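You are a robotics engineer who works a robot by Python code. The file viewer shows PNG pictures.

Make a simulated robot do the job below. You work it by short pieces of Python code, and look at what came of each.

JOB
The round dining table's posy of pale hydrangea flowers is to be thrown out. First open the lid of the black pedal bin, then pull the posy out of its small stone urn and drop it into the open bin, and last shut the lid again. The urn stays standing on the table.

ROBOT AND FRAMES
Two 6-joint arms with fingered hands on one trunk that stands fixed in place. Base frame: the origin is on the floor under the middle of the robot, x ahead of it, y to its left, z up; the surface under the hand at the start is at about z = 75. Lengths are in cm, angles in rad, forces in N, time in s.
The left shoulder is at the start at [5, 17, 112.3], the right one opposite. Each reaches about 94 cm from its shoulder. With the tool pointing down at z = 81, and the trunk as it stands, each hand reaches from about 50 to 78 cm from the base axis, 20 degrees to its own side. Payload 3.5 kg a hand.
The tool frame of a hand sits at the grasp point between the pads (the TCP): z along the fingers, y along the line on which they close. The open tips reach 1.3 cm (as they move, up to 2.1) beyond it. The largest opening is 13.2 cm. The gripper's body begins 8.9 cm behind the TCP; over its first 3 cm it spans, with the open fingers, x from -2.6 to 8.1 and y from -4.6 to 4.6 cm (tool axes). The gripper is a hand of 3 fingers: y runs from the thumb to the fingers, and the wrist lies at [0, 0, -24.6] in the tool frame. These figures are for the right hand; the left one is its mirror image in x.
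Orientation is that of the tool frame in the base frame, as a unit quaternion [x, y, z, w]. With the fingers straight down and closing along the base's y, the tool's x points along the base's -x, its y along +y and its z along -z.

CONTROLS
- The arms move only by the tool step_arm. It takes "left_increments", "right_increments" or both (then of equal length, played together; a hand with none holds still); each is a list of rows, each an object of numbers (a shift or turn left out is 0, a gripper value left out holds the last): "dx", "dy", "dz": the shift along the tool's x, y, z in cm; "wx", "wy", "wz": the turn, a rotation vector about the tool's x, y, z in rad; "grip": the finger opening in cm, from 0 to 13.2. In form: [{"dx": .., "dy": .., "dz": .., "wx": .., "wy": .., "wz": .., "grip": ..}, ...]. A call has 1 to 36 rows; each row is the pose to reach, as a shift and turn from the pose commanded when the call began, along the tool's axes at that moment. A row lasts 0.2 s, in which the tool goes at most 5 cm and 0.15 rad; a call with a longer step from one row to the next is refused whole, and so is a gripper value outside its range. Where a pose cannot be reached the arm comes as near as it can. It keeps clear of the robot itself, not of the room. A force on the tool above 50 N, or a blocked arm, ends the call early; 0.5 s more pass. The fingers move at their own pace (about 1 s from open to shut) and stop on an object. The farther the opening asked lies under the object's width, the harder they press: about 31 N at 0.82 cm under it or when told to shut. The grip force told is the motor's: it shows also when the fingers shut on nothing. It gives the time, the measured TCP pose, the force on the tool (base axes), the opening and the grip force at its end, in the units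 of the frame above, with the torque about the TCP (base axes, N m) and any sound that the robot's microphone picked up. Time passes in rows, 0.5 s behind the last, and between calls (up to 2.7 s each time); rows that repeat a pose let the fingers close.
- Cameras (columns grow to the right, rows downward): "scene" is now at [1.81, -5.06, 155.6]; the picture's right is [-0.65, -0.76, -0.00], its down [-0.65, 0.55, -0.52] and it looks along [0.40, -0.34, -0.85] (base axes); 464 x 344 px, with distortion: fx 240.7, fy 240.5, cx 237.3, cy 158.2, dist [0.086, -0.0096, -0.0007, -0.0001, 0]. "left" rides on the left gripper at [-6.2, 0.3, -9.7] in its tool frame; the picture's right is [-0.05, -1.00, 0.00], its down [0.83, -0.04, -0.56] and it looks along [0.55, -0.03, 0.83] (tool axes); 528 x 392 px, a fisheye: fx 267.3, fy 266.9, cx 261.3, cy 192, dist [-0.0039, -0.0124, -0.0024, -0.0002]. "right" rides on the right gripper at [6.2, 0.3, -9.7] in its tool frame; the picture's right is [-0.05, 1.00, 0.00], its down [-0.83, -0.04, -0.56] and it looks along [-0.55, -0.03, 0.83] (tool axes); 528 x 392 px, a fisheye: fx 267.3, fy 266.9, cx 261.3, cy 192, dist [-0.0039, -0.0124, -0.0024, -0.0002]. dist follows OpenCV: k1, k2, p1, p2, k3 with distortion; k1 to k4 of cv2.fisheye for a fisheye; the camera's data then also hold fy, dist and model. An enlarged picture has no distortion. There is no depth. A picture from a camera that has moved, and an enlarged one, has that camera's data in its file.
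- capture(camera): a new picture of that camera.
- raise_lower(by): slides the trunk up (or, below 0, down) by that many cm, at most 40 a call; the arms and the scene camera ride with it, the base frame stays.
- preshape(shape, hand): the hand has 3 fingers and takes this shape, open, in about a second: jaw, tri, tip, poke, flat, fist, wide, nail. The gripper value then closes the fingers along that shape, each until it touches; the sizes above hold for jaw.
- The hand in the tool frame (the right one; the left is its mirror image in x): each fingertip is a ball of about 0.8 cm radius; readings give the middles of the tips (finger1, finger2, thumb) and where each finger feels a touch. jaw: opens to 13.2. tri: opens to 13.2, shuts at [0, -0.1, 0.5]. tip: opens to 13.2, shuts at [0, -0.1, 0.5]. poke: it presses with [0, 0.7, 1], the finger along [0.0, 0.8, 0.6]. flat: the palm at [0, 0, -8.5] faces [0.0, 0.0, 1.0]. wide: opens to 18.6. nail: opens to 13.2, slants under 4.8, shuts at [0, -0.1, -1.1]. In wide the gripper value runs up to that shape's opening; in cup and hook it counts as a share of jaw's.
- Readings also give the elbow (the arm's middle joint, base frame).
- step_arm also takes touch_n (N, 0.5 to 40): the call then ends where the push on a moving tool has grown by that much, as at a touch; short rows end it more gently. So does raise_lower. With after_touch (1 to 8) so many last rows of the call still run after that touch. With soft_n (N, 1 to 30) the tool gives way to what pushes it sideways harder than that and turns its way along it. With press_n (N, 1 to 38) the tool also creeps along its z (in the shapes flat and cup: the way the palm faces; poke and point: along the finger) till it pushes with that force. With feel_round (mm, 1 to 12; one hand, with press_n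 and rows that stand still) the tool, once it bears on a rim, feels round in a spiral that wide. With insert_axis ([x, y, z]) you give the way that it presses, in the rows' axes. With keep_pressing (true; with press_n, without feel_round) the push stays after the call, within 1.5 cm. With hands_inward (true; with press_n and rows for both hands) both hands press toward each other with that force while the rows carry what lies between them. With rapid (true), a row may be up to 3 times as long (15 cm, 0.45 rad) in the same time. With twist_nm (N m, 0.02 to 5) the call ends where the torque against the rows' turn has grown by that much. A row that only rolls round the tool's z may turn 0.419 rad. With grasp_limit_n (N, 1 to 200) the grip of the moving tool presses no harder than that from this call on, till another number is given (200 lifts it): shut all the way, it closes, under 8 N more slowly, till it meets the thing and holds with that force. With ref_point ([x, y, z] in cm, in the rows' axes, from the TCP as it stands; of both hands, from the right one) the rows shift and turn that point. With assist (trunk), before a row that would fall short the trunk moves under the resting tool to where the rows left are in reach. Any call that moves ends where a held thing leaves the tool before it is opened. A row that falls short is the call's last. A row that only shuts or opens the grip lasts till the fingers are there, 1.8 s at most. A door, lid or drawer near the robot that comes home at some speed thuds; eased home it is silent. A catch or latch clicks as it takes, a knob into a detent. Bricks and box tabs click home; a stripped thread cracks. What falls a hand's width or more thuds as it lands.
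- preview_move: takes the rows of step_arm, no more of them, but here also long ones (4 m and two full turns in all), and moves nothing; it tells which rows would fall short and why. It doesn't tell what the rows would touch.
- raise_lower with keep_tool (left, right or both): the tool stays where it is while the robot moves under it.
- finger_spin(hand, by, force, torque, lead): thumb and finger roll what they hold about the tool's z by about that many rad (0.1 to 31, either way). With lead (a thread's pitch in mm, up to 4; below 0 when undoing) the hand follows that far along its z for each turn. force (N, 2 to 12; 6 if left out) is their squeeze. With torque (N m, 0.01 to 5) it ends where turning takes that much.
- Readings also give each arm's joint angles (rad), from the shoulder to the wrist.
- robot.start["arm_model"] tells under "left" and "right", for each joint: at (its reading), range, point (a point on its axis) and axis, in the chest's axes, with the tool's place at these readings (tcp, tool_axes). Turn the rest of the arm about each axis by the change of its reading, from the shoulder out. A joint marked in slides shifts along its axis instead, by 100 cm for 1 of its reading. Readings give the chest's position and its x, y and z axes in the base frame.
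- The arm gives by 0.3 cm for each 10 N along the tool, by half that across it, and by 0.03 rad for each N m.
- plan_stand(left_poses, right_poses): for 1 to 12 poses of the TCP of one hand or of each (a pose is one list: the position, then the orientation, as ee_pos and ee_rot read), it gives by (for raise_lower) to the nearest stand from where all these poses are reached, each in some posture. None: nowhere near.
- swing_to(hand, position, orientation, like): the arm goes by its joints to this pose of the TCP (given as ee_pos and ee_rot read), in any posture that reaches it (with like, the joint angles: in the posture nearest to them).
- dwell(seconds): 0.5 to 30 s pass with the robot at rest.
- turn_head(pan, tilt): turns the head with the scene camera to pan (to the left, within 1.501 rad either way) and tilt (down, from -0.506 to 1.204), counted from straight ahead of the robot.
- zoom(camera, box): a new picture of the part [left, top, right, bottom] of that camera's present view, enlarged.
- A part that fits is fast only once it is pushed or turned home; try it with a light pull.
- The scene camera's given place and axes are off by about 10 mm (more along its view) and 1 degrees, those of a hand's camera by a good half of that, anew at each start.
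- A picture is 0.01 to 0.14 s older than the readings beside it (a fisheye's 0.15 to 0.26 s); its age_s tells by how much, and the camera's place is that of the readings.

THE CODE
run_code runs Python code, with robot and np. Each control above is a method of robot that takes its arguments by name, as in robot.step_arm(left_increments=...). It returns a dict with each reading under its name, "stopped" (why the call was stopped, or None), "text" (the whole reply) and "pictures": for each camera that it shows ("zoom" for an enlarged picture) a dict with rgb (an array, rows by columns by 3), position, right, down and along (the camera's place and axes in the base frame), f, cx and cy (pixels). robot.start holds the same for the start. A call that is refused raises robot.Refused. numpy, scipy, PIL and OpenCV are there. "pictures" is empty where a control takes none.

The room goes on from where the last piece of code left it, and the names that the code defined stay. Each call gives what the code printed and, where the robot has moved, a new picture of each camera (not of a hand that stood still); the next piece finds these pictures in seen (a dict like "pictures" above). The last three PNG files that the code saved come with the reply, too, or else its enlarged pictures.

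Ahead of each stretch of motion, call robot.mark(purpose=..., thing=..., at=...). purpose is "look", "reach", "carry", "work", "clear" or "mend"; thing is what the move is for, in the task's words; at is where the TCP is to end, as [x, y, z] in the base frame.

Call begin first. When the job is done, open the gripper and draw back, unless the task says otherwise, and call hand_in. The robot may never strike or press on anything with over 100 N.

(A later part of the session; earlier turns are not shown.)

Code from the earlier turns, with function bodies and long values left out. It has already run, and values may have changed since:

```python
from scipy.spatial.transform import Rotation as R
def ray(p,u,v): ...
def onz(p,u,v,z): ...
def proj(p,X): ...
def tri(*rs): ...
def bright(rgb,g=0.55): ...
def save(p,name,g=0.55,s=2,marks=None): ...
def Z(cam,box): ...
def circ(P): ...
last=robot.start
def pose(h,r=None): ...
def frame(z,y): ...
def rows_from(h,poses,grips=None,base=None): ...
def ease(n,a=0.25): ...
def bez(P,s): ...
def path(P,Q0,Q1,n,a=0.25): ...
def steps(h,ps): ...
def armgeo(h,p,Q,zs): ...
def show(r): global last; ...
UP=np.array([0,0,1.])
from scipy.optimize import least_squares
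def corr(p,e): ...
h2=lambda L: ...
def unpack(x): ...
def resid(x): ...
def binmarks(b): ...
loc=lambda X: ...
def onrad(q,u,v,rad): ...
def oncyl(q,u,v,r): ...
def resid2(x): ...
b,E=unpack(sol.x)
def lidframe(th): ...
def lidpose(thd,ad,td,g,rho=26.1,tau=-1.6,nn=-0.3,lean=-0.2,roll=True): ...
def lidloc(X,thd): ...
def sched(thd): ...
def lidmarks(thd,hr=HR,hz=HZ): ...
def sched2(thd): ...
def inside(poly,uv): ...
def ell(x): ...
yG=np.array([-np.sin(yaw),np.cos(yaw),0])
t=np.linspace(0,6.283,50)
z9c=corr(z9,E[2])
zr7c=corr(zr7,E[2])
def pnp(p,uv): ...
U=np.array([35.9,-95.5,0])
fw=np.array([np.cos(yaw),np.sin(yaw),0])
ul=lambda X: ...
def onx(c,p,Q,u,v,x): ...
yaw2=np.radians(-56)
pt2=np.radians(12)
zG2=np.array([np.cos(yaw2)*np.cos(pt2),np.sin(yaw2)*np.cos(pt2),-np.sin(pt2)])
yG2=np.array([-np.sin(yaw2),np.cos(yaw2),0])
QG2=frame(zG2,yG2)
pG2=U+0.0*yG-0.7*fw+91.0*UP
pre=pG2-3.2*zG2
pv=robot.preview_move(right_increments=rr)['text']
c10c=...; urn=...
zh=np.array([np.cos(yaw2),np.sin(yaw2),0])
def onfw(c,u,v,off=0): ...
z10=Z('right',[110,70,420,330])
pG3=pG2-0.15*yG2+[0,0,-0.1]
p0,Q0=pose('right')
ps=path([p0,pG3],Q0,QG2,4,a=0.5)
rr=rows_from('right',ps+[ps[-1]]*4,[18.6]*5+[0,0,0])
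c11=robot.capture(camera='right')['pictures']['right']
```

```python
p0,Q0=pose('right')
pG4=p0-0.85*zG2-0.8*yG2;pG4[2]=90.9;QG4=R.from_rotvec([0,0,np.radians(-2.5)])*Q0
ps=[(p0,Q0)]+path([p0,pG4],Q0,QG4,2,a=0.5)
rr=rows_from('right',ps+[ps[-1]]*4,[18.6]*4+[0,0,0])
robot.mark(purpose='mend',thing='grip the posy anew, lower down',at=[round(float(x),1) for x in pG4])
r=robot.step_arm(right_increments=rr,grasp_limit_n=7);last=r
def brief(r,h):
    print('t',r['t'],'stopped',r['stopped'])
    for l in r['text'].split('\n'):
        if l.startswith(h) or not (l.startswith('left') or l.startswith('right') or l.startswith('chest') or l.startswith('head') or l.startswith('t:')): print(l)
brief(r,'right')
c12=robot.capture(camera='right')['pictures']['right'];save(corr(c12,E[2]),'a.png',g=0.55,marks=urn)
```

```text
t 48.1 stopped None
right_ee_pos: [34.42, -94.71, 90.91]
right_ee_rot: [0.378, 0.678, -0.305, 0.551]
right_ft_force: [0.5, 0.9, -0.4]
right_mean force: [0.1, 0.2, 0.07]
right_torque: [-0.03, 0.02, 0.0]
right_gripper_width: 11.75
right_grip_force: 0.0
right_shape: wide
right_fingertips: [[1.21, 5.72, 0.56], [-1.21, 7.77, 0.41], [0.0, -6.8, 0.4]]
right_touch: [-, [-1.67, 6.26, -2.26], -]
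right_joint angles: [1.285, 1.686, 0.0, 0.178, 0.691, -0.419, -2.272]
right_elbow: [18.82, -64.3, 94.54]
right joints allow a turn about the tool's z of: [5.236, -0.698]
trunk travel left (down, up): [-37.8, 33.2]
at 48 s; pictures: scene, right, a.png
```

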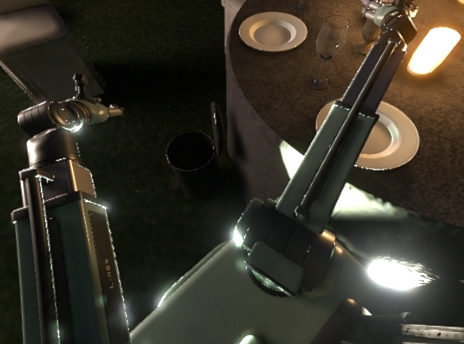

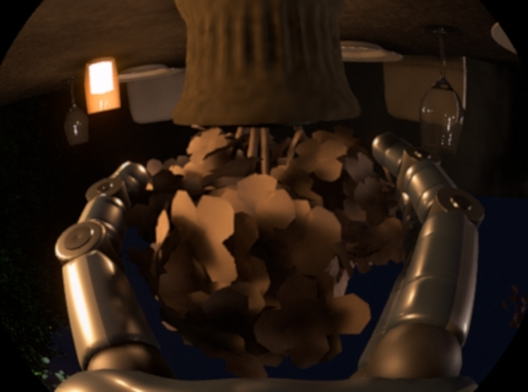

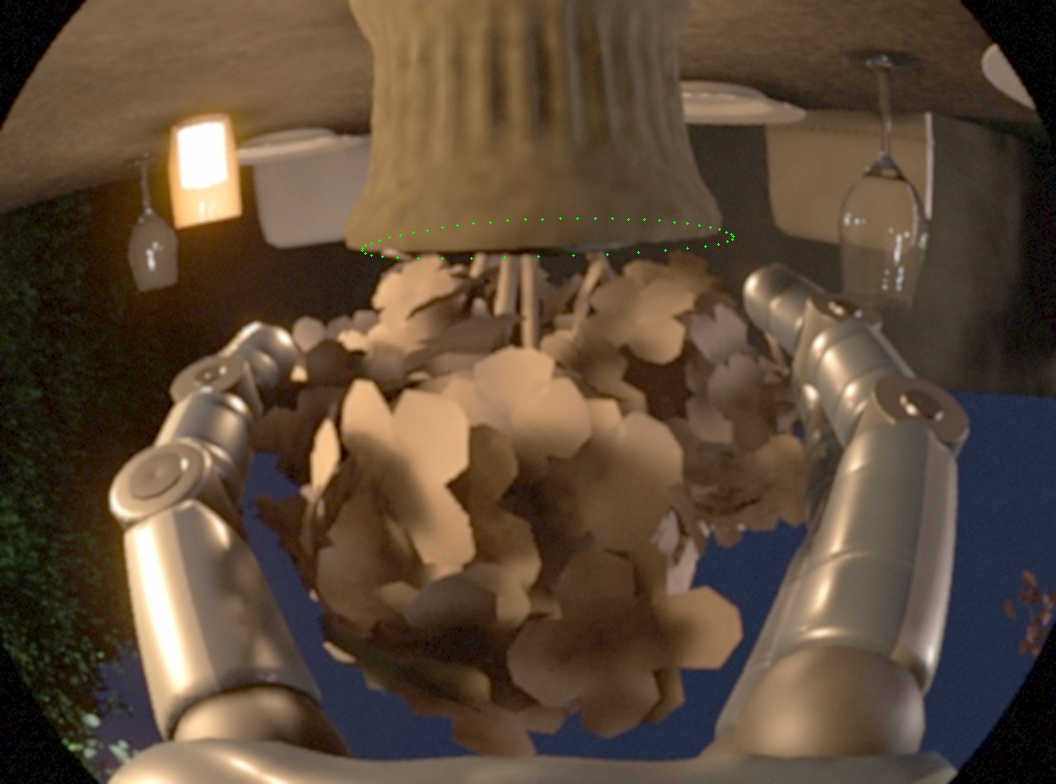

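```python
r=robot.dwell(seconds=1.0);last=r;brief(r,'right')
c13=robot.capture(camera='right')['pictures']['right'];save(corr(c13,E[2]),'a.png',g=0.55,marks=urn)
```

```text
t 49.1 stopped None
right_ee_pos: [34.42, -94.71, 90.91]
right_ee_rot: [0.379, 0.677, -0.307, 0.551]
right_ft_force: [0.8, 0.7, 0.0]
right_mean force: [-0.15, 0.51, -0.16]
right_torque: [-0.01, 0.03, -0.01]
right_gripper_width: 10.87
right_grip_force: 0.0
right_shape: wide
right_fingertips: [[1.22, 4.24, 0.54], [-1.21, 7.77, 0.41], [0.04, -6.99, 0.34]]
right_touch: [[0.73, 4.42, 1.36], [-1.62, 6.3, -2.37], -]
right_joint angles: [1.285, 1.686, 0.0, 0.178, 0.691, -0.419, -2.272]
right_elbow: [18.71, -64.56, 94.84]
trunk travel left (down, up): [-37.8, 33.2]
at 49 s; pictures: scene, right, a.png
```

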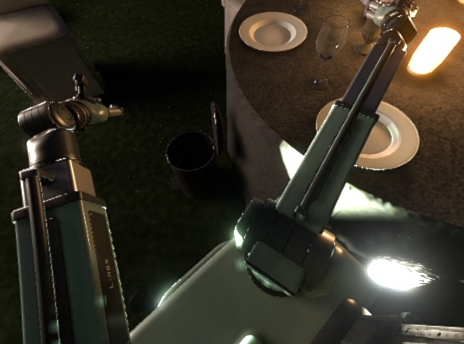

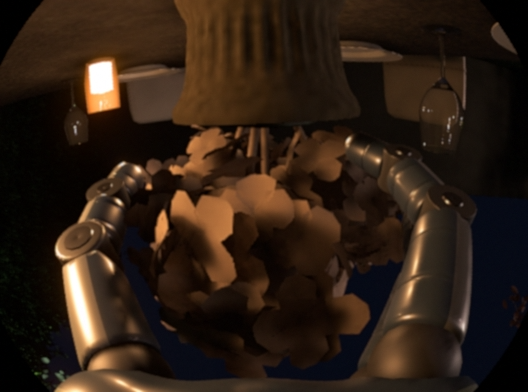

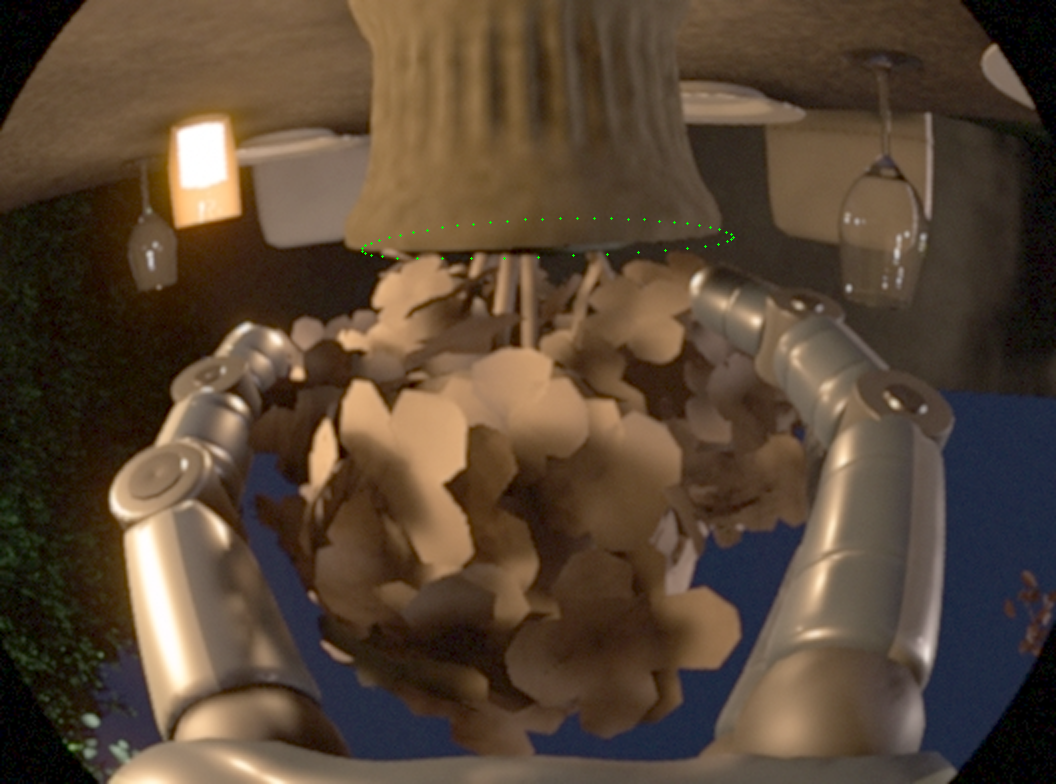

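```python
r=robot.dwell(seconds=1.0);last=r;brief(r,'right')
c14=robot.capture(camera='right')['pictures']['right'];save(corr(c14,E[2]),'a.png',g=0.55,marks=urn)
```

```text
t 50.1 stopped None
right_ee_pos: [34.41, -94.72, 90.93]
right_ee_rot: [0.379, 0.677, -0.306, 0.551]
right_ft_force: [0.3, 0.3, 0.5]
right_mean force: [-0.29, 0.47, 0.22]
right_torque: [-0.03, 0.05, -0.02]
right_gripper_width: 10.01
right_grip_force: 0.0
right_shape: wide
right_fingertips: [[1.23, 3.08, 0.5], [-1.21, 7.77, 0.41], [0.04, -6.99, 0.34]]
right_touch: [-, [-1.51, 6.29, -2.33], [-0.14, -5.8, -1.31]]
right_joint angles: [1.285, 1.688, 0.0, 0.178, 0.691, -0.419, -2.272]
right_elbow: [18.71, -64.56, 94.84]
trunk travel left (down, up): [-37.8, 33.2]
at 50 s; pictures: scene, right, a.png
```

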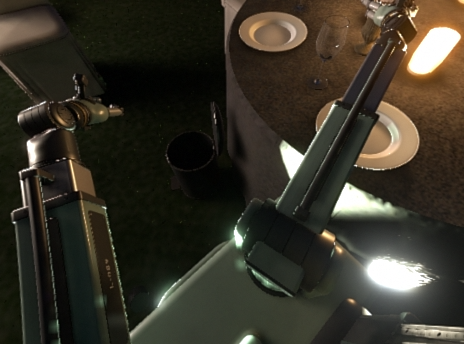

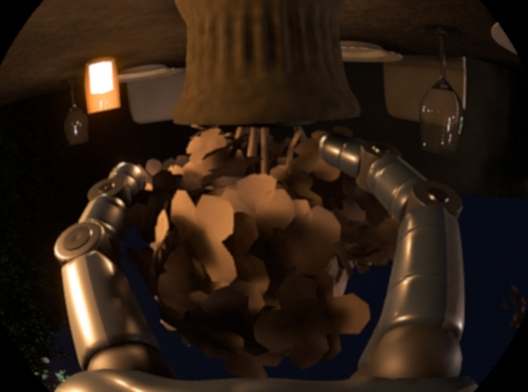

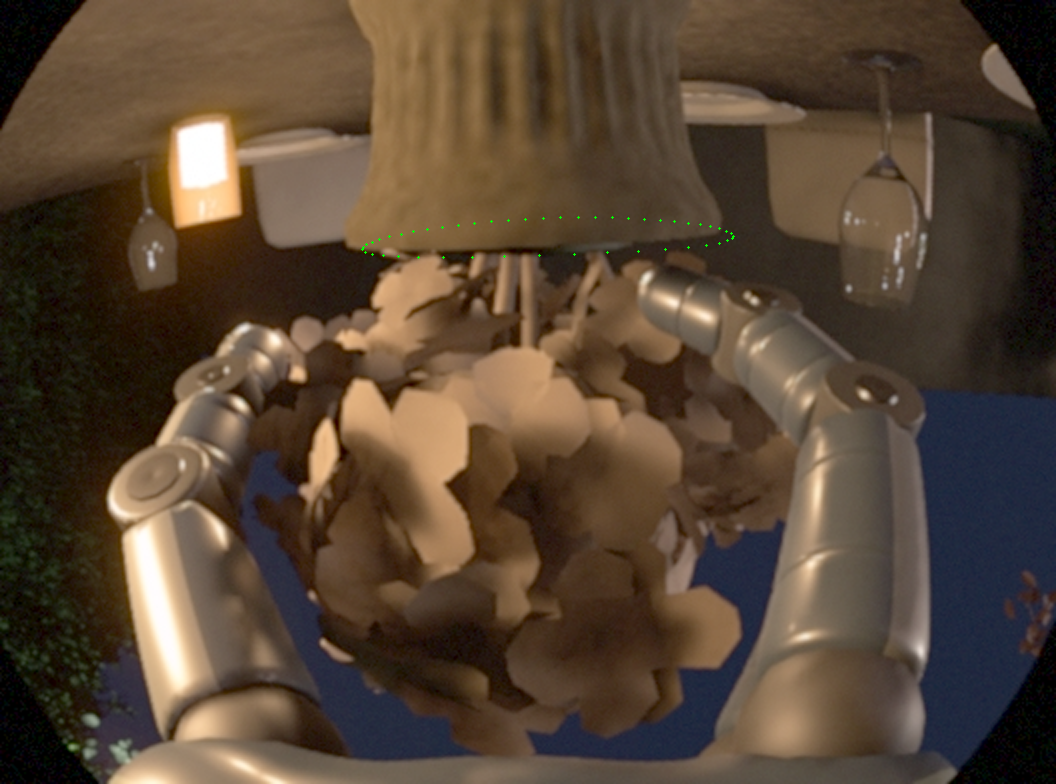

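```python
r=robot.step_arm(right_increments=[{'grip':0}]*3,grasp_limit_n=9);last=r;brief(r,'right')
c15=robot.capture(camera='right')['pictures']['right'];save(corr(c15,E[2]),'a.png',g=0.55,marks=urn)
```

```text
t 51.4 stopped None
right_ee_pos: [34.4, -94.71, 90.92]
right_ee_rot: [0.379, 0.677, -0.307, 0.551]
right_ft_force: [-0.7, 0.4, 1.0]
right_mean force: [-0.31, 0.47, -0.02]
right_torque: [-0.04, 0.02, -0.04]
right_gripper_width: 8.86
right_grip_force: 0.0
right_shape: wide
right_fingertips: [[1.26, 1.35, 0.55], [-1.21, 7.77, 0.41], [0.07, -6.97, 0.4]]
right_touch: [-, [-1.55, 6.32, -2.3], [-0.13, -5.74, -1.29]]
right_joint angles: [1.285, 1.686, 0.0, 0.178, 0.689, -0.417, -2.272]
right_elbow: [18.72, -64.25, 95.19]
right joints allow a turn about the tool's z of: [5.236, -0.698]
trunk travel left (down, up): [-37.8, 33.2]
at 51 s; pictures: scene, right, a.png
```

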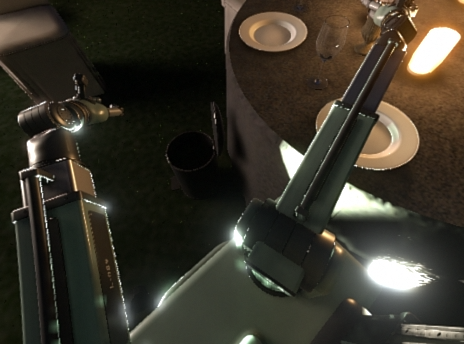

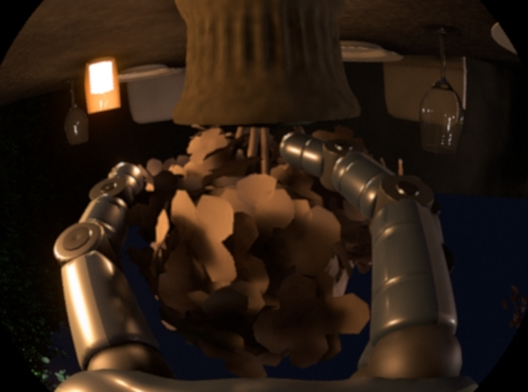

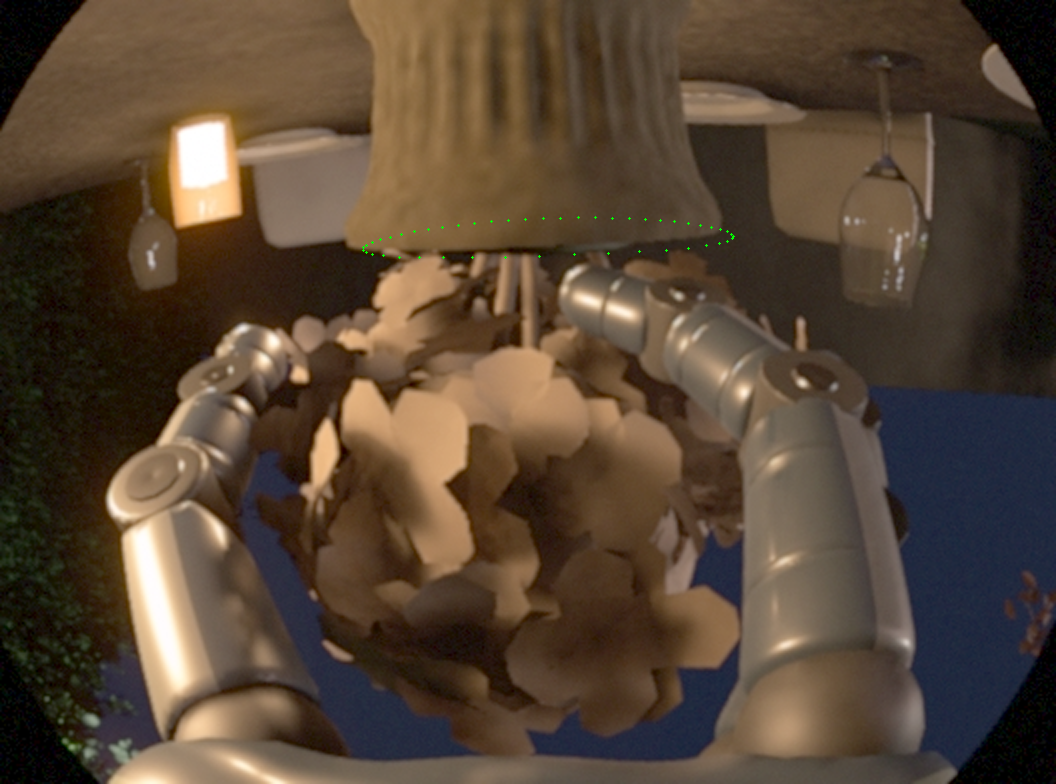

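```python
r=robot.dwell(seconds=1.2);last=r;brief(r,'right')
c16=robot.capture(camera='right')['pictures']['right'];save(corr(c16,E[2]),'a.png',g=0.55,marks=urn)
```

```text
t 52.6 stopped None
right_ee_pos: [34.42, -94.71, 90.87]
right_ee_rot: [0.379, 0.679, -0.305, 0.551]
right_ft_force: [0.5, 1.1, 0.4]
right_mean force: [0.17, 0.68, -0.03]
right_torque: [-0.02, -0.02, 0.08]
right_gripper_width: 6.78
right_grip_force: 9.5
right_shape: wide
right_fingertips: [[1.23, 0.26, 0.52], [-1.18, 6.68, 0.7], [0.01, -5.07, 0.44]]
right_touch: [[0.68, 0.28, 0.07], [-1.46, 6.17, 1.04], [-0.4, -4.61, -1.67]]
right_joint angles: [1.285, 1.686, 0.0, 0.178, 0.696, -0.419, -2.276]
right_elbow: [18.72, -64.25, 95.19]
trunk travel left (down, up): [-37.8, 33.2]
at 53 s; pictures: scene, right, a.png
```

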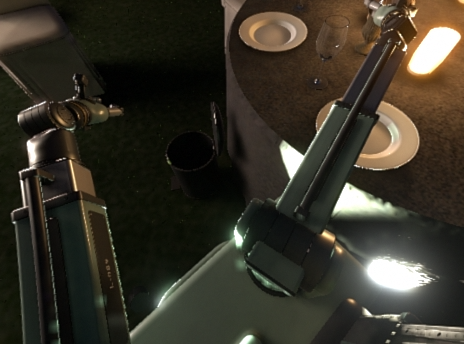

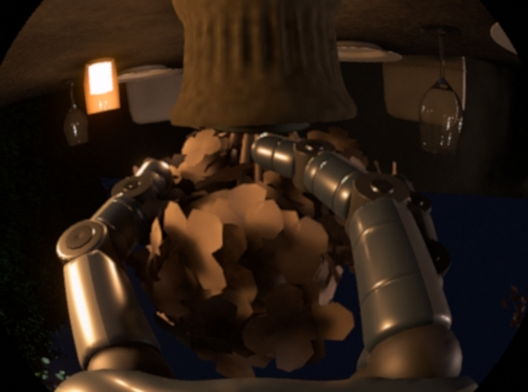

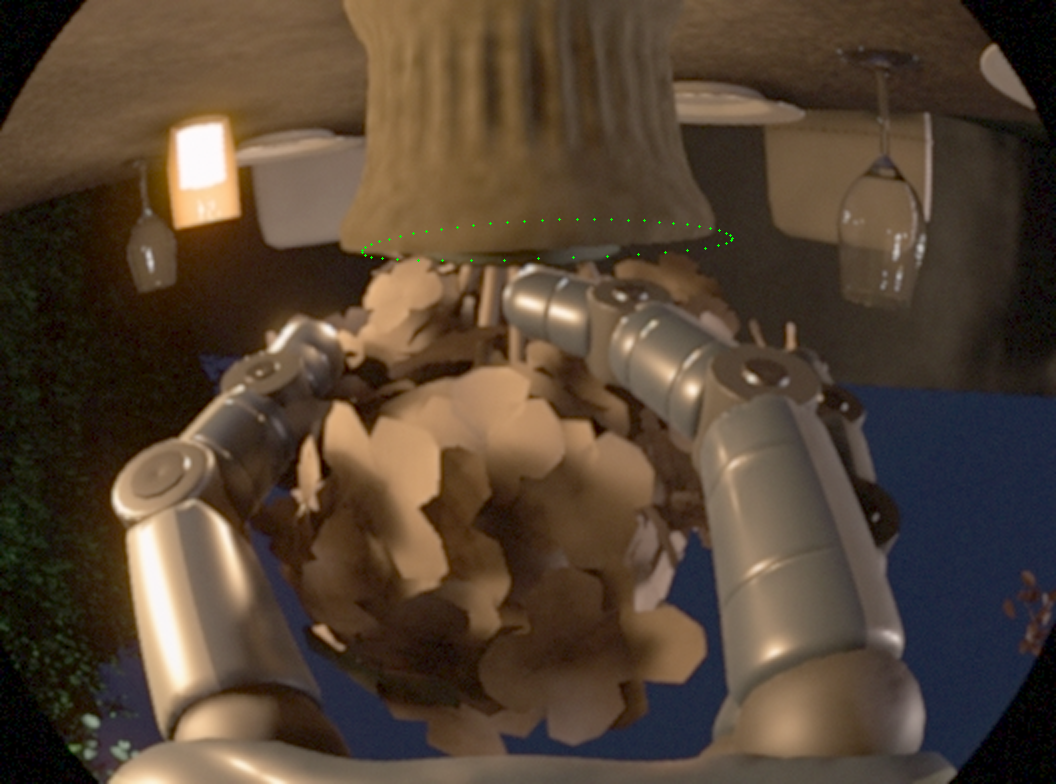

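```python
p0,Q0=pose('right')
ps=[(p0+[0,0,5*s_],Q0) for s_ in ease(7,0.45)]
robot.mark(purpose='work',thing='pull the posy out of its urn',at=[34.4,-94.7,104.0])
r=robot.step_arm(right_increments=rows_from('right',ps));last=r;brief(r,'right')
c17=robot.capture(camera='right')['pictures']['right'];save(corr(c17,E[2]),'a.png',g=0.55,marks=urn)
z17=Z('right',[130,0,390,110]);save(corr(z17,E[2]),'b.png',g=0.55,marks=urn)
```

```text
t 55.3 stopped None
right_ee_pos: [34.43, -94.6, 95.99]
right_ee_rot: [0.378, 0.677, -0.305, 0.553]
right_ft_force: [1.6, -0.7, -1.7]
right_torque: [-0.01, -0.04, 0.02]
right_gripper_width: 5.24
right_grip_force: 8.6
right_shape: wide
right_fingertips: [[1.17, 0.02, 0.59], [-1.21, 5.7, 0.61], [0.05, -4.03, 0.38]]
right_touch: [[1.15, 0.4, 0.02], [-1.52, 5.55, 0.57], [-0.51, -3.89, -1.7]]
right_joint angles: [1.285, 1.77, 0.0, 0.185, 0.592, -0.485, -2.159]
right_elbow: [19.41, -64.39, 98.88]
right joints allow a turn about the tool's z of: [5.061, -0.873]
trunk travel left (down, up): [-37.8, 33.2]
at 55 s; pictures: scene, right, a.png, b.png
```

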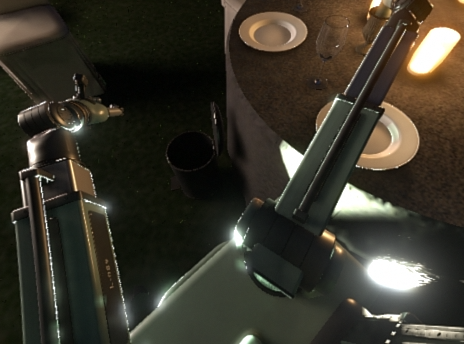

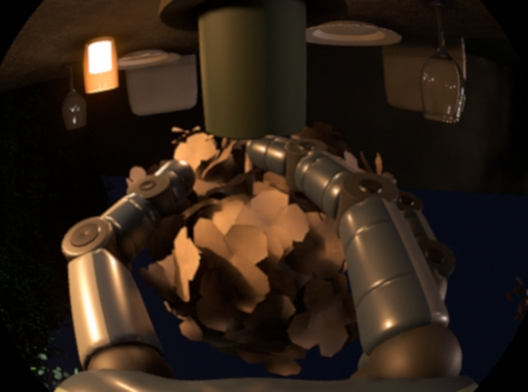

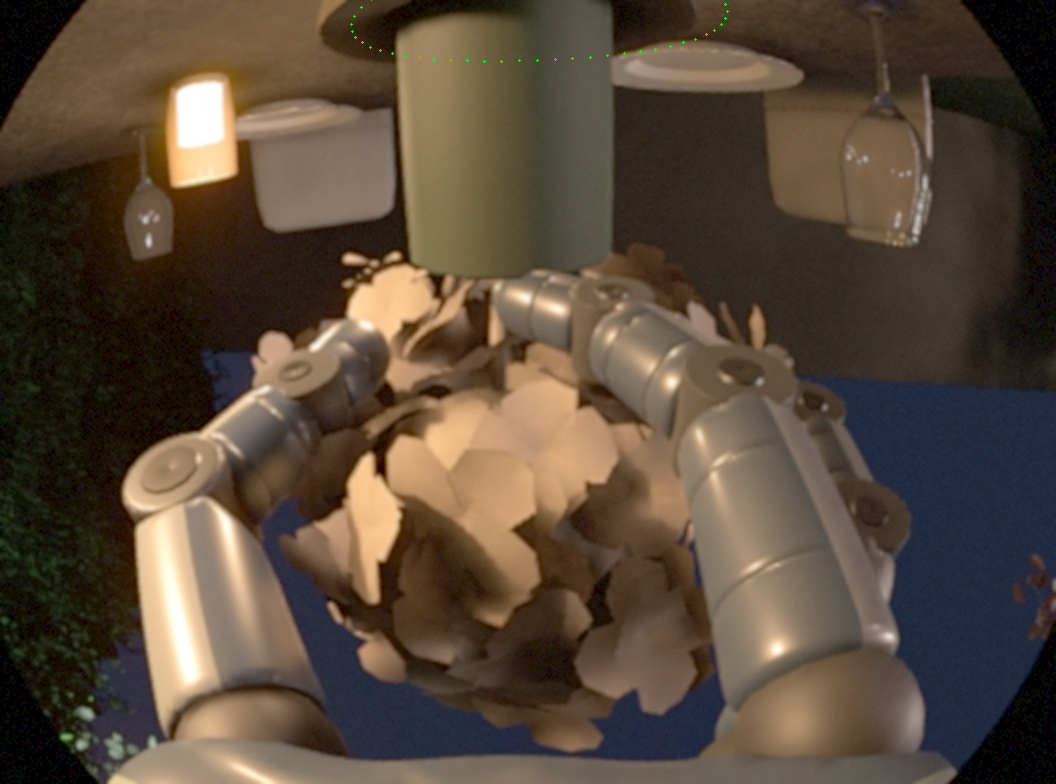

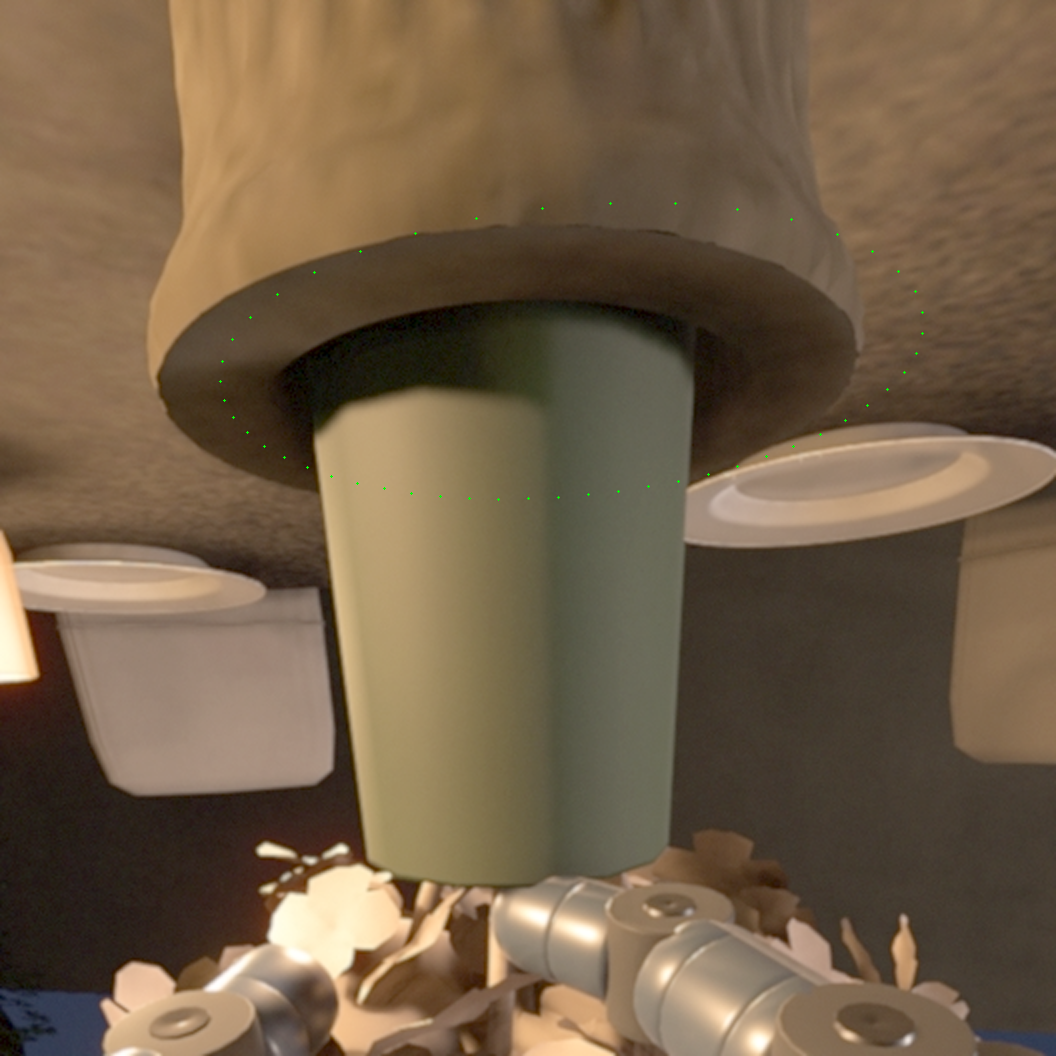

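```python
z17c=corr(z17,E[2]);c17c=corr(c17,E[2]);p,Q=pose('right')
def rimfit(c,L,r=4.25,x0=(35.7,-95.7,88.2,0,0),wt=0.0):
    def f(x):
        nrm=R.from_rotvec([x[3],x[4],0]).apply(UP);out=[]
        for u,v in L:
            o,d=ray(c,u/2,v/2);e1=np.cross(nrm,[0,1,0]);e1/=np.linalg.norm(e1);e2=np.cross(nrm,e1);ph=np.linspace(0,2*np.pi,2001)
            Cc=x[:3]+r*(np.outer(np.cos(ph),e1)+np.outer(np.sin(ph),e2))-o;dd=np.linalg.norm(np.cross(Cc,d),axis=1);i=dd.argmin()
            T=-np.sin(ph[i])*e1+np.cos(ph[i])*e2;nn=np.cross(T,d);nn/=np.linalg.norm(nn);out.append(Cc[i]@nn)
        return np.r_[out,x[3:]*wt]
    s=least_squares(f,x0);return s.x[:3],np.degrees(s.x[3:]),np.std(s.fun).round(3)
L17=[(315,490),(230,462),(175,420),(159,380),(185,328),(260,277),(370,243),(520,226),(660,232),(770,260),(840,305),(858,350),(830,408),(770,450),(700,482)]
print('now',rimfit(z17c,L17))
print('z9',rimfit(z9c,[(60,210),(120,110),(220,45),(370,16),(520,45),(640,120),(705,220),(716,300),(690,390),(650,435)]))
print('zr7',rimfit(zr7c,[(315,278),(380,245),(480,231),(580,238),(660,270),(695,320),(680,370),(625,395)]))
# plug: two silhouette planes
def plane(c,a_,b_):
    o,d1=ray(c,a_[0]/2,a_[1]/2);_,d2=ray(c,b_[0]/2,b_[1]/2);n_=np.cross(d1,d2);return o,n_/np.linalg.norm(n_)
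o,n1=plane(z17c,(314,420),(364,850));o,n2=plane(z17c,(695,330),(670,840))
axp=np.cross(n1,n2);axp/=np.linalg.norm(axp);axp*=np.sign(axp[2]);print('plug axis',axp,'lat/fw',axp@yG2,axp@zh)
half=np.arccos(abs(n1@n2))/2;print('half angle',np.degrees(half),'dist for r=2.3,2.5',2.3/np.sin(half),2.5/np.sin(half))
_,dm1=ray(z17c,314/2,420/2);_,dm2=ray(z17c,695/2,330/2)
pr=lambda d:(d-axp*(d@axp))/np.linalg.norm(d-axp*(d@axp))
dm=pr(dm1)+pr(dm2);dm/=np.linalg.norm(dm)
for rp in (2.3,2.5,2.7):
    A0=o+dm*rp/np.sin(half);print(rp,'at z88.3',A0+axp*(88.3-A0[2])/axp[2],'at hand level',Q.inv().apply(A0+axp*(96-A0[2])/axp[2]-p))
for tp,tc in zip(last['right_fingertips'],last['right_touch']): print(np.array(tc)-tp)
```

```text
now (array([ 35.31, -95.85,  88.32]), array([ 0.04, -0.75]), np.float64(0.017))
z9 (array([ 35.86, -95.73,  88.12]), array([ 1.25, -1.09]), np.float64(0.011))
zr7 (array([ 36.62, -96.54,  87.47]), array([ 3.34, -2.73]), np.float64(0.033))
plug axis [ 0.01 -0.07  1.  ] lat/fw -0.030389968369714988 0.058854059750509245
half angle 10.93967543609939 dist for r=2.3,2.5 12.1195916027903 13.173469133467718
2.3 at z88.3 [ 34.88 -95.29  88.3 ] at hand level [-0.27 -0.2   1.26]
2.5 at z88.3 [ 35.39 -96.21  88.3 ] at hand level [-0.48 -0.25  2.29]
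2.7 at z88.3 [ 35.91 -97.13  88.3 ] at hand level [-0.7  -0.3   3.32]
[-0.02  0.38 -0.57]
[-0.31 -0.15 -0.04]
[-0.56  0.14 -2.08]
at 55 s; pictures: none, as the robot has not moved
```

```python
p0,Q0=pose('right')
zs_=[0.15,0.6,1.4,2.5,3.8,5.2,6.5,7.5,8.0];xs_=[0.25,0.5,0.62,0.65,0.65,0.65,0.65,0.65,0.65]
ps=[(p0+[x,-0.03*z,z],Q0) for x,z in zip(xs_,zs_)]
robot.mark(purpose='work',thing='pull the posy out of its urn',at=[35.1,-94.8,104.0])
r=robot.step_arm(right_increments=rows_from('right',ps));last=r;brief(r,'right')
c18=robot.capture(camera='right')['pictures']['right'];save(corr(c18,E[2]),'a.png',g=0.55,marks=urn)
z18=Z('right',[130,0,390,40]);save(corr(z18,E[2]),'b.png',g=0.55,marks=urn)
zs18=Z('scene',[300,0,464,120]);save(corr(zs18,E[0]),'c.png',g=0.6,marks=urn)
```

```text
t 57.9 stopped None
right_ee_pos: [35.09, -94.82, 103.99]
right_ee_rot: [0.379, 0.678, -0.305, 0.551]
right_ft_force: [-0.4, -0.5, -1.1]
right_torque: [0.03, 0.01, 0.0]
right_gripper_width: 3.75
right_grip_force: 9.0
right_shape: wide
right_fingertips: [[1.16, -0.51, 0.3], [-1.21, 4.34, 0.51], [0.06, -3.12, 0.34]]
right_touch: [[1.03, 0.1, 0.07], -, [0.61, -2.87, -0.02]]
right_joint angles: [1.276, 1.895, 0.0, 0.209, 0.466, -0.59, -2.019]
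right_elbow: [19.47, -64.98, 106.38]
right joints allow a turn about the tool's z of: [4.887, -0.873]
trunk travel left (down, up): [-37.8, 33.2]
at 58 s; pictures: scene, right, a.png, b.png, c.png
```

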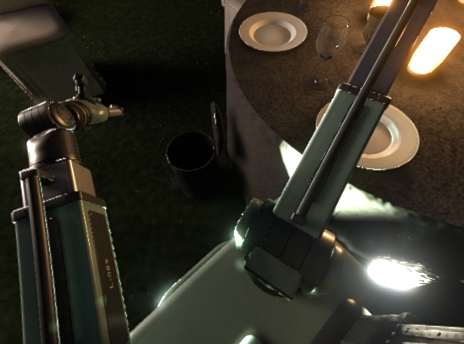

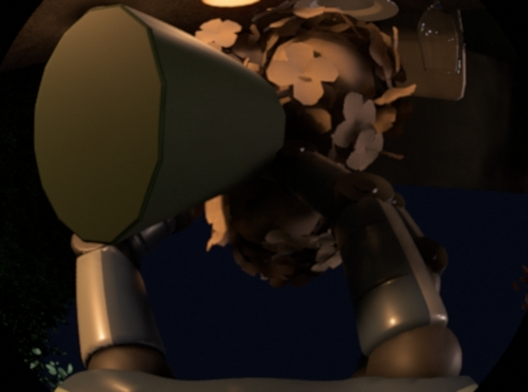

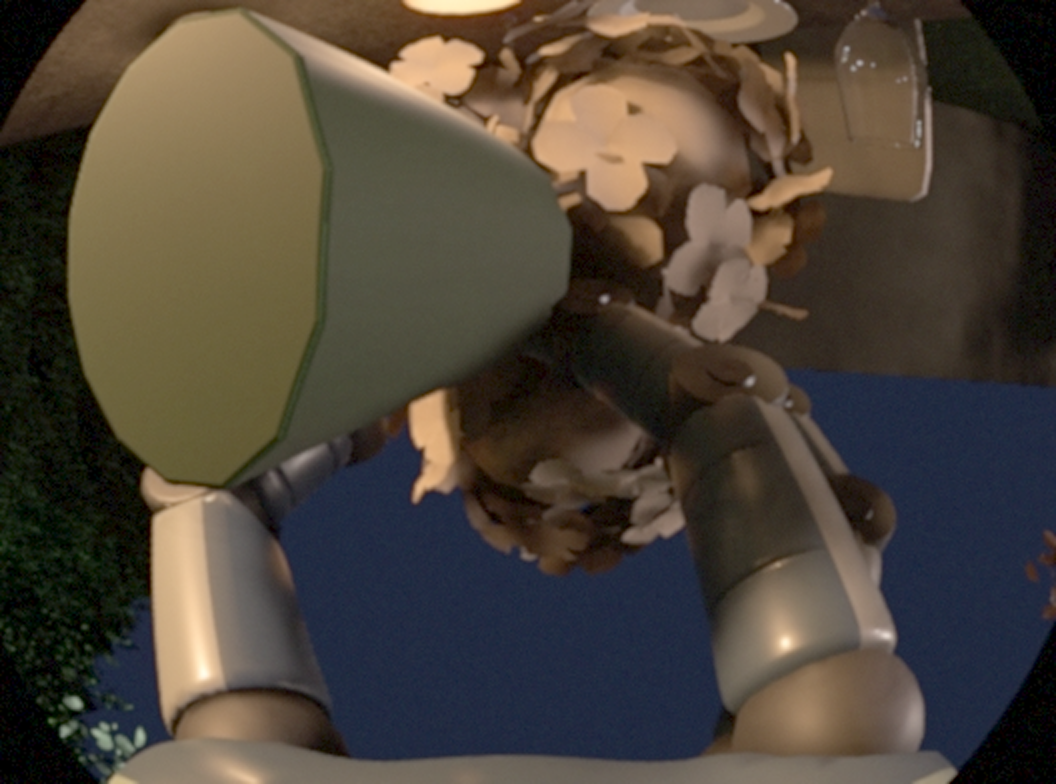

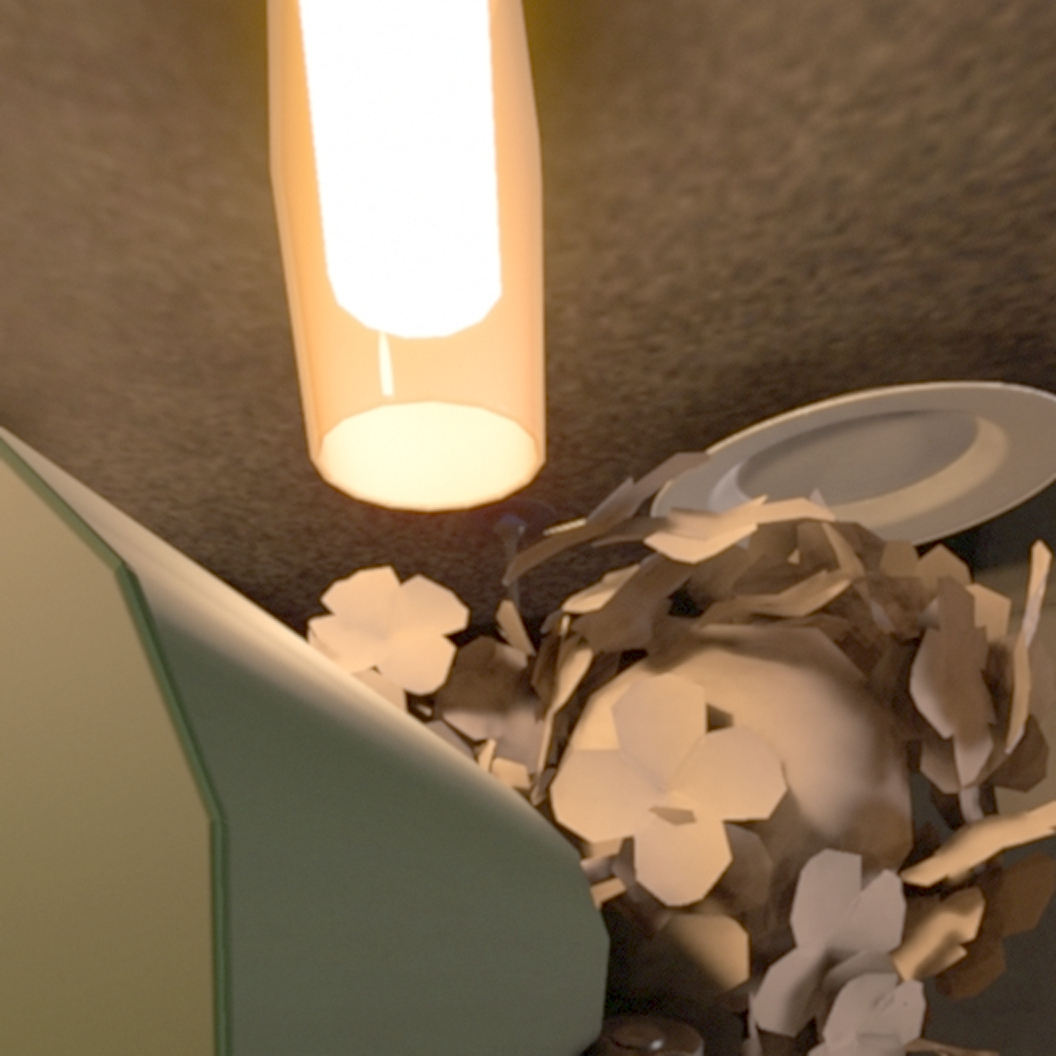

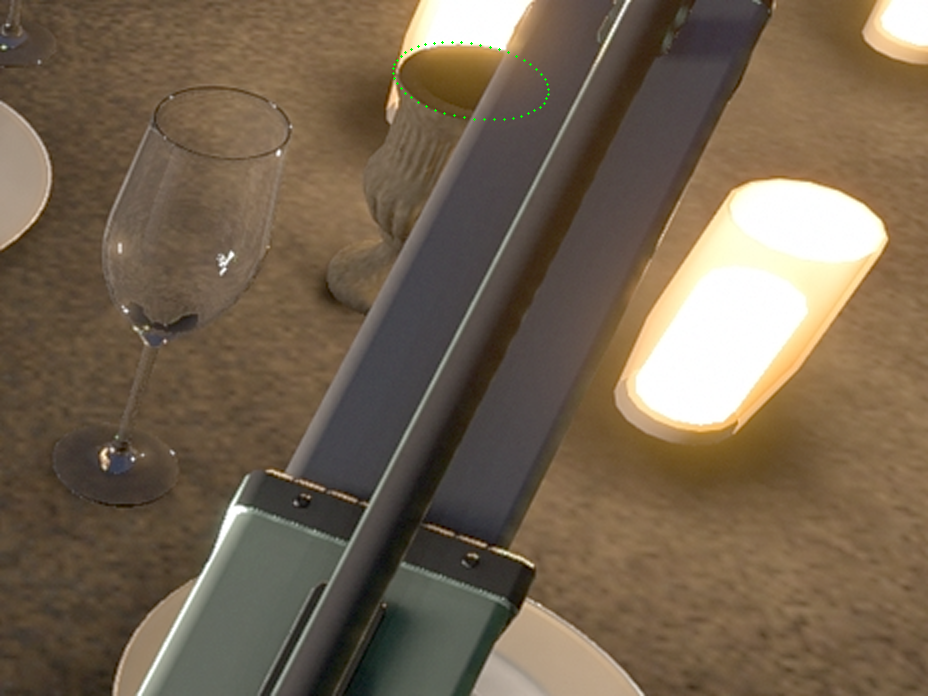

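```python
c18c=corr(c18,E[2]);p,Q=pose('right')
bot=[(243,10),(302,55),(330,165),(325,320),(282,440),(232,485),(175,478),(120,440),(78,350),(68,250),(85,135),(125,65),(190,18)]
top=[(553,180),(572,235),(570,290),(550,320)]
side=[(400,78),(490,130),(400,408),(480,365)]
def tray(c,u,v):
    o,d=ray(c,u/2,v/2);return Q.inv().apply(o-p),Q.inv().apply(d)
def cdist(o,d,c,nrm,r):
    e1=np.cross(nrm,[0,1,0]);e1/=np.linalg.norm(e1);e2=np.cross(nrm,e1);ph=np.linspace(0,2*np.pi,2001)
    Cc=c+r*(np.outer(np.cos(ph),e1)+np.outer(np.sin(ph),e2))-o;dd=np.linalg.norm(np.cross(Cc,d),axis=1);i=dd.argmin()
    T=-np.sin(ph[i])*e1+np.cos(ph[i])*e2;nn=np.cross(T,d);nn/=np.linalg.norm(nn);return Cc[i]@nn
def f(x,r=2.4):
    c=x[:3];a_=np.array([x[3],x[4],1.]);a_/=np.linalg.norm(a_);out=[cdist(*tray(c18c,u,v),c,a_,r) for u,v in bot]
    out+=[cdist(*tray(c18c,u,v),c+x[5]*a_,a_,r) for u,v in top]
    for u,v in side:
        o,d=tray(c18c,u,v);nn=np.cross(d,a_);nn/=np.linalg.norm(nn);out.append(abs((c-o)@nn)-r)
    return np.array(out)
s=least_squares(f,[4,-3.5,-5.5,-0.3,0.4,7]);a_=np.array([s.x[3],s.x[4],1.]);a_/=np.linalg.norm(a_)
print('plug bottom',s.x[:3],'axis',a_,'len',s.x[5],'top',s.x[:3]+s.x[5]*a_,np.std(s.fun))
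print('axis world',Q.apply(a_),'up in tool',Q.inv().apply(UP))
plug_b,plug_a,plug_L=s.x[:3].copy(),a_.copy(),s.x[5]
for X in last['right_fingertips']+[t_ for t_ in last['right_touch'] if t_]:
    d=np.array(X)-plug_b;print(X,'along',round(d@a_,2),'radial',d-a_*(d@a_))
z18b=Z('right',[180,90,400,310]);save(z18b,'a.png',g=0.4)
```

```text
plug bottom [ 5.08 -3.31 -5.83] axis [-0.35  0.29  0.89] len 7.204450151162018 top [ 2.55 -1.22  0.58] 0.029279169785524237
axis world [ 0.74 -0.65  0.16] up in tool [-0.98  0.   -0.21]
[1.16, -0.51, 0.3] along 7.65 radial [-1.23  0.58 -0.68]
[-1.21, 4.34, 0.51] along 10.08 radial [-2.75  4.72 -2.63]
[0.06, -3.12, 0.34] along 7.31 radial [-2.45 -1.94 -0.34]
[1.03, 0.1, 0.07] along 7.67 radial [-1.35  1.18 -0.92]
[0.61, -2.87, -0.02] along 6.87 radial [-2.05 -1.56 -0.3 ]
at 58 s; pictures: a.png
```

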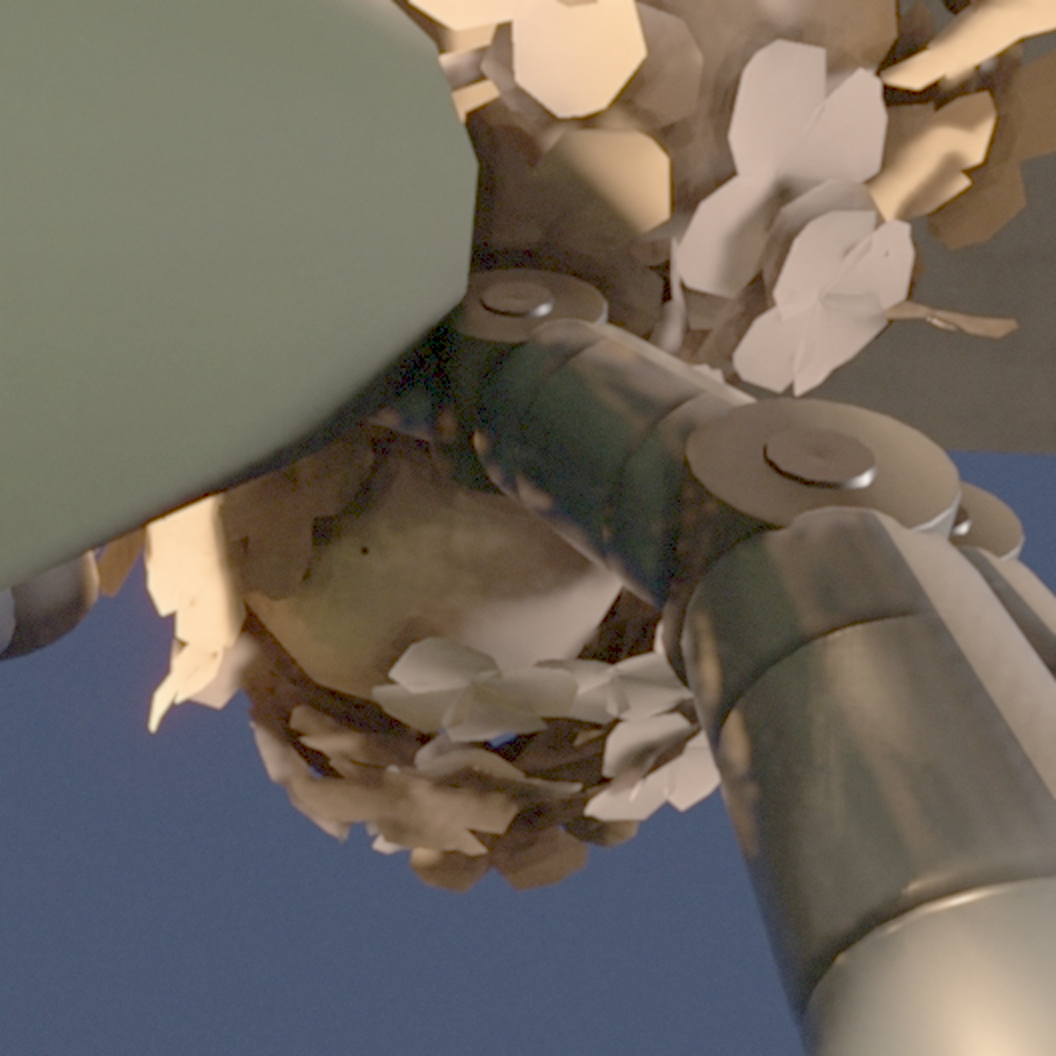

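```python
def QY(yd,pd):
    y_,p_=np.radians([yd,pd]);return frame([np.cos(y_)*np.cos(p_),np.sin(y_)*np.cos(p_),-np.sin(p_)],[-np.sin(y_),np.cos(y_),0])
print('other glass',onz(c10c,848/2,52/2,76.2))
p0,Q0=pose('right');pE=np.array([69.3,-28.8,82]);QE=QY(-28,18)
n=28
ps=path([p0,[48,-89,111],[74,-56,113],pE],Q0,QE,n,a=0.35)
hc=plug_b+13.3*plug_a
for p,Q in ps[1::2]:
    H=p+Q.apply(hc);cam=p+Q.apply([8.1,0,-10.4]);pb=p+Q.apply(plug_b)
    print(p,armgeo('right',p,Q,89.15),'head',loc(H).round(0),'cam-glass',round(np.hypot(cam[0]-36,cam[1]+68.7),1),round(cam[2],1))
rr=rows_from('right',ps);print(robot.preview_move(right_increments=rr)['text'],steps('right',ps))
```

```text
other glass [  69.31 -100.3    76.2 ]
[ 35.59 -94.58 104.26] {'w': array([ 22.8, -74.2, 109.4]), 'L': np.float64(63.2), 'pitch': 19, 'yaw': -73, 'bend': 34, 'tab': np.float64(-33.2)} head [-75.   9. 103.] cam-glass 17.2 98.5
[ 37.49 -93.52 105.16] {'w': array([ 24.4, -73.3, 110.3]), 'L': np.float64(63.2), 'pitch': 20, 'yaw': -71, 'bend': 34, 'tab': np.float64(-32.3)} head [-73.  10. 104.] cam-glass 15.6 99.4
[ 41.32 -90.74 106.61] {'w': array([ 27.7, -71. , 111.9]), 'L': np.float64(62.8), 'pitch': 21, 'yaw': -67, 'bend': 36, 'tab': np.float64(-29.8)} head [-69.  12. 105.] cam-glass 12.3 101.0
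[ 46.74 -85.67 107.9 ] {'w': array([ 32.3, -66.6, 113.4]), 'L': np.float64(61.6), 'pitch': 23, 'yaw': -61, 'bend': 37, 'tab': np.float64(-24.8)} head [-61.  14. 106.] cam-glass 8.2 102.3
[ 52.66 -78.76 108.29] {'w': array([ 37.2, -60.5, 114.1]), 'L': np.float64(59.6), 'pitch': 25, 'yaw': -54, 'bend': 39, 'tab': np.float64(-17.9)} head [-52.  15. 106.] cam-glass 8.9 102.9
[ 58.   -71.12 107.49] {'w': array([ 41.6, -53.8, 113.6]), 'L': np.float64(57.4), 'pitch': 25, 'yaw': -45, 'bend': 39, 'tab': np.float64(-10.3)} head [-42.  16. 106.] cam-glass 15.0 102.2
[ 62.49 -63.16 105.5 ] {'w': array([ 45.2, -46.9, 111.8]), 'L': np.float64(55.0), 'pitch': 24, 'yaw': -37, 'bend': 40, 'tab': np.float64(-2.6)} head [-33.  16. 104.] cam-glass 22.4 100.4
[ 66.01 -55.1  102.3 ] {'w': array([ 47.8, -39.9, 108.9]), 'L': np.float64(52.4), 'pitch': 22, 'yaw': -28, 'bend': 39, 'tab': np.float64(4.9)} head [-24.  15. 100.] cam-glass 29.7 97.3
[ 68.42 -47.19  97.93] {'w': array([ 49.5, -33.1, 104.8]), 'L': np.float64(49.8), 'pitch': 18, 'yaw': -20, 'bend': 38, 'tab': np.float64(11.9)} head [-16.  13.  96.] cam-glass 36.6 93.1
[ 69.65 -39.86  92.67] {'w': array([ 50. , -26.9,  99.8]), 'L': np.float64(47.3), 'pitch': 13, 'yaw': -12, 'bend': 36, 'tab': np.float64(18.0)} head [-8. 10. 91.] cam-glass 42.6 87.9
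[ 69.84 -34.23  87.7 ] {'w': array([ 49.7, -22.2,  95.1]), 'L': np.float64(45.4), 'pitch': 8, 'yaw': -7, 'bend': 35, 'tab': np.float64(22.4)} head [-3.  7. 86.] cam-glass 46.9 83.1
[ 69.59 -30.77  84.17] {'w': array([ 49.1, -19.4,  91.7]), 'L': np.float64(44.2), 'pitch': 3, 'yaw': -3, 'bend': 33, 'tab': np.float64(24.9)} head [-0.  5. 82.] cam-glass 49.5 79.6
[ 69.37 -29.2   82.45] {'w': array([ 48.7, -18.1,  90. ]), 'L': np.float64(43.8), 'pitch': 1, 'yaw': -1, 'bend': 33, 'tab': np.float64(26.1)} head [ 1.  4. 80.] cam-glass 50.6 78.0
[ 69.3 -28.8  82. ] {'w': array([ 48.6, -17.8,  89.6]), 'L': np.float64(43.7), 'pitch': 1, 'yaw': -1, 'bend': 32, 'tab': np.float64(26.4)} head [ 1.  4. 80.] cam-glass 50.9 77.5
every row is in reach
right fingertips at the last pose, as now bent (base frame): [[69.3, -29.4, 80.5], [72.5, -25.5, 82.7], [68.4, -31.9, 81.6]] (np.float64(4.68), 0.029)
at 58 s; pictures: scene
```

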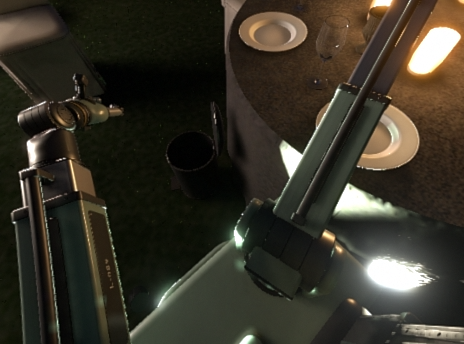

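```python
ps=path([p0,[48,-89,111],[74,-56,113],pE],Q0,QE,31,a=0.35)
robot.mark(purpose='carry',thing='the posy, to the open bin',at=[68.5,-29.3,42.0])
r=robot.step_arm(right_increments=rows_from('right',ps));last=r;brief(r,'right')
c19=robot.capture(camera='right')['pictures']['right'];save(c19,'a.png',g=0.5)
l19=robot.capture(camera='left')['pictures']['left'];save(l19,'b.png',g=0.5)
s19=robot.capture(camera='scene')['pictures']['scene'];save(s19,'c.png',g=0.6)
```

```text
t 65.2 stopped None
right_ee_pos: [69.54, -29.04, 81.8]
right_ee_rot: [0.196, 0.786, -0.145, 0.569]
right_ft_force: [0.4, -0.8, -2.0]
right_torque: [0.01, 0.05, -0.04]
right_gripper_width: 3.66
right_grip_force: 8.6
right_shape: wide
right_fingertips: [[1.16, -0.51, 0.3], [-1.22, 4.23, 0.52], [-0.06, -2.97, 0.29]]
right_touch: [[1.02, 0.12, 0.1], [-1.33, 3.71, 0.9], [0.61, -2.81, -0.14]]
right_joint angles: [0.019, 1.578, 0.0, 0.021, -0.944, -0.571, -0.559]
right_elbow: [39.22, -17.36, 89.52]
right joints allow a turn about the tool's z of: [3.491, -2.443]
trunk travel left (down, up): [-37.8, 33.2]
at 65 s; pictures: scene, right, a.png, b.png, c.png
```

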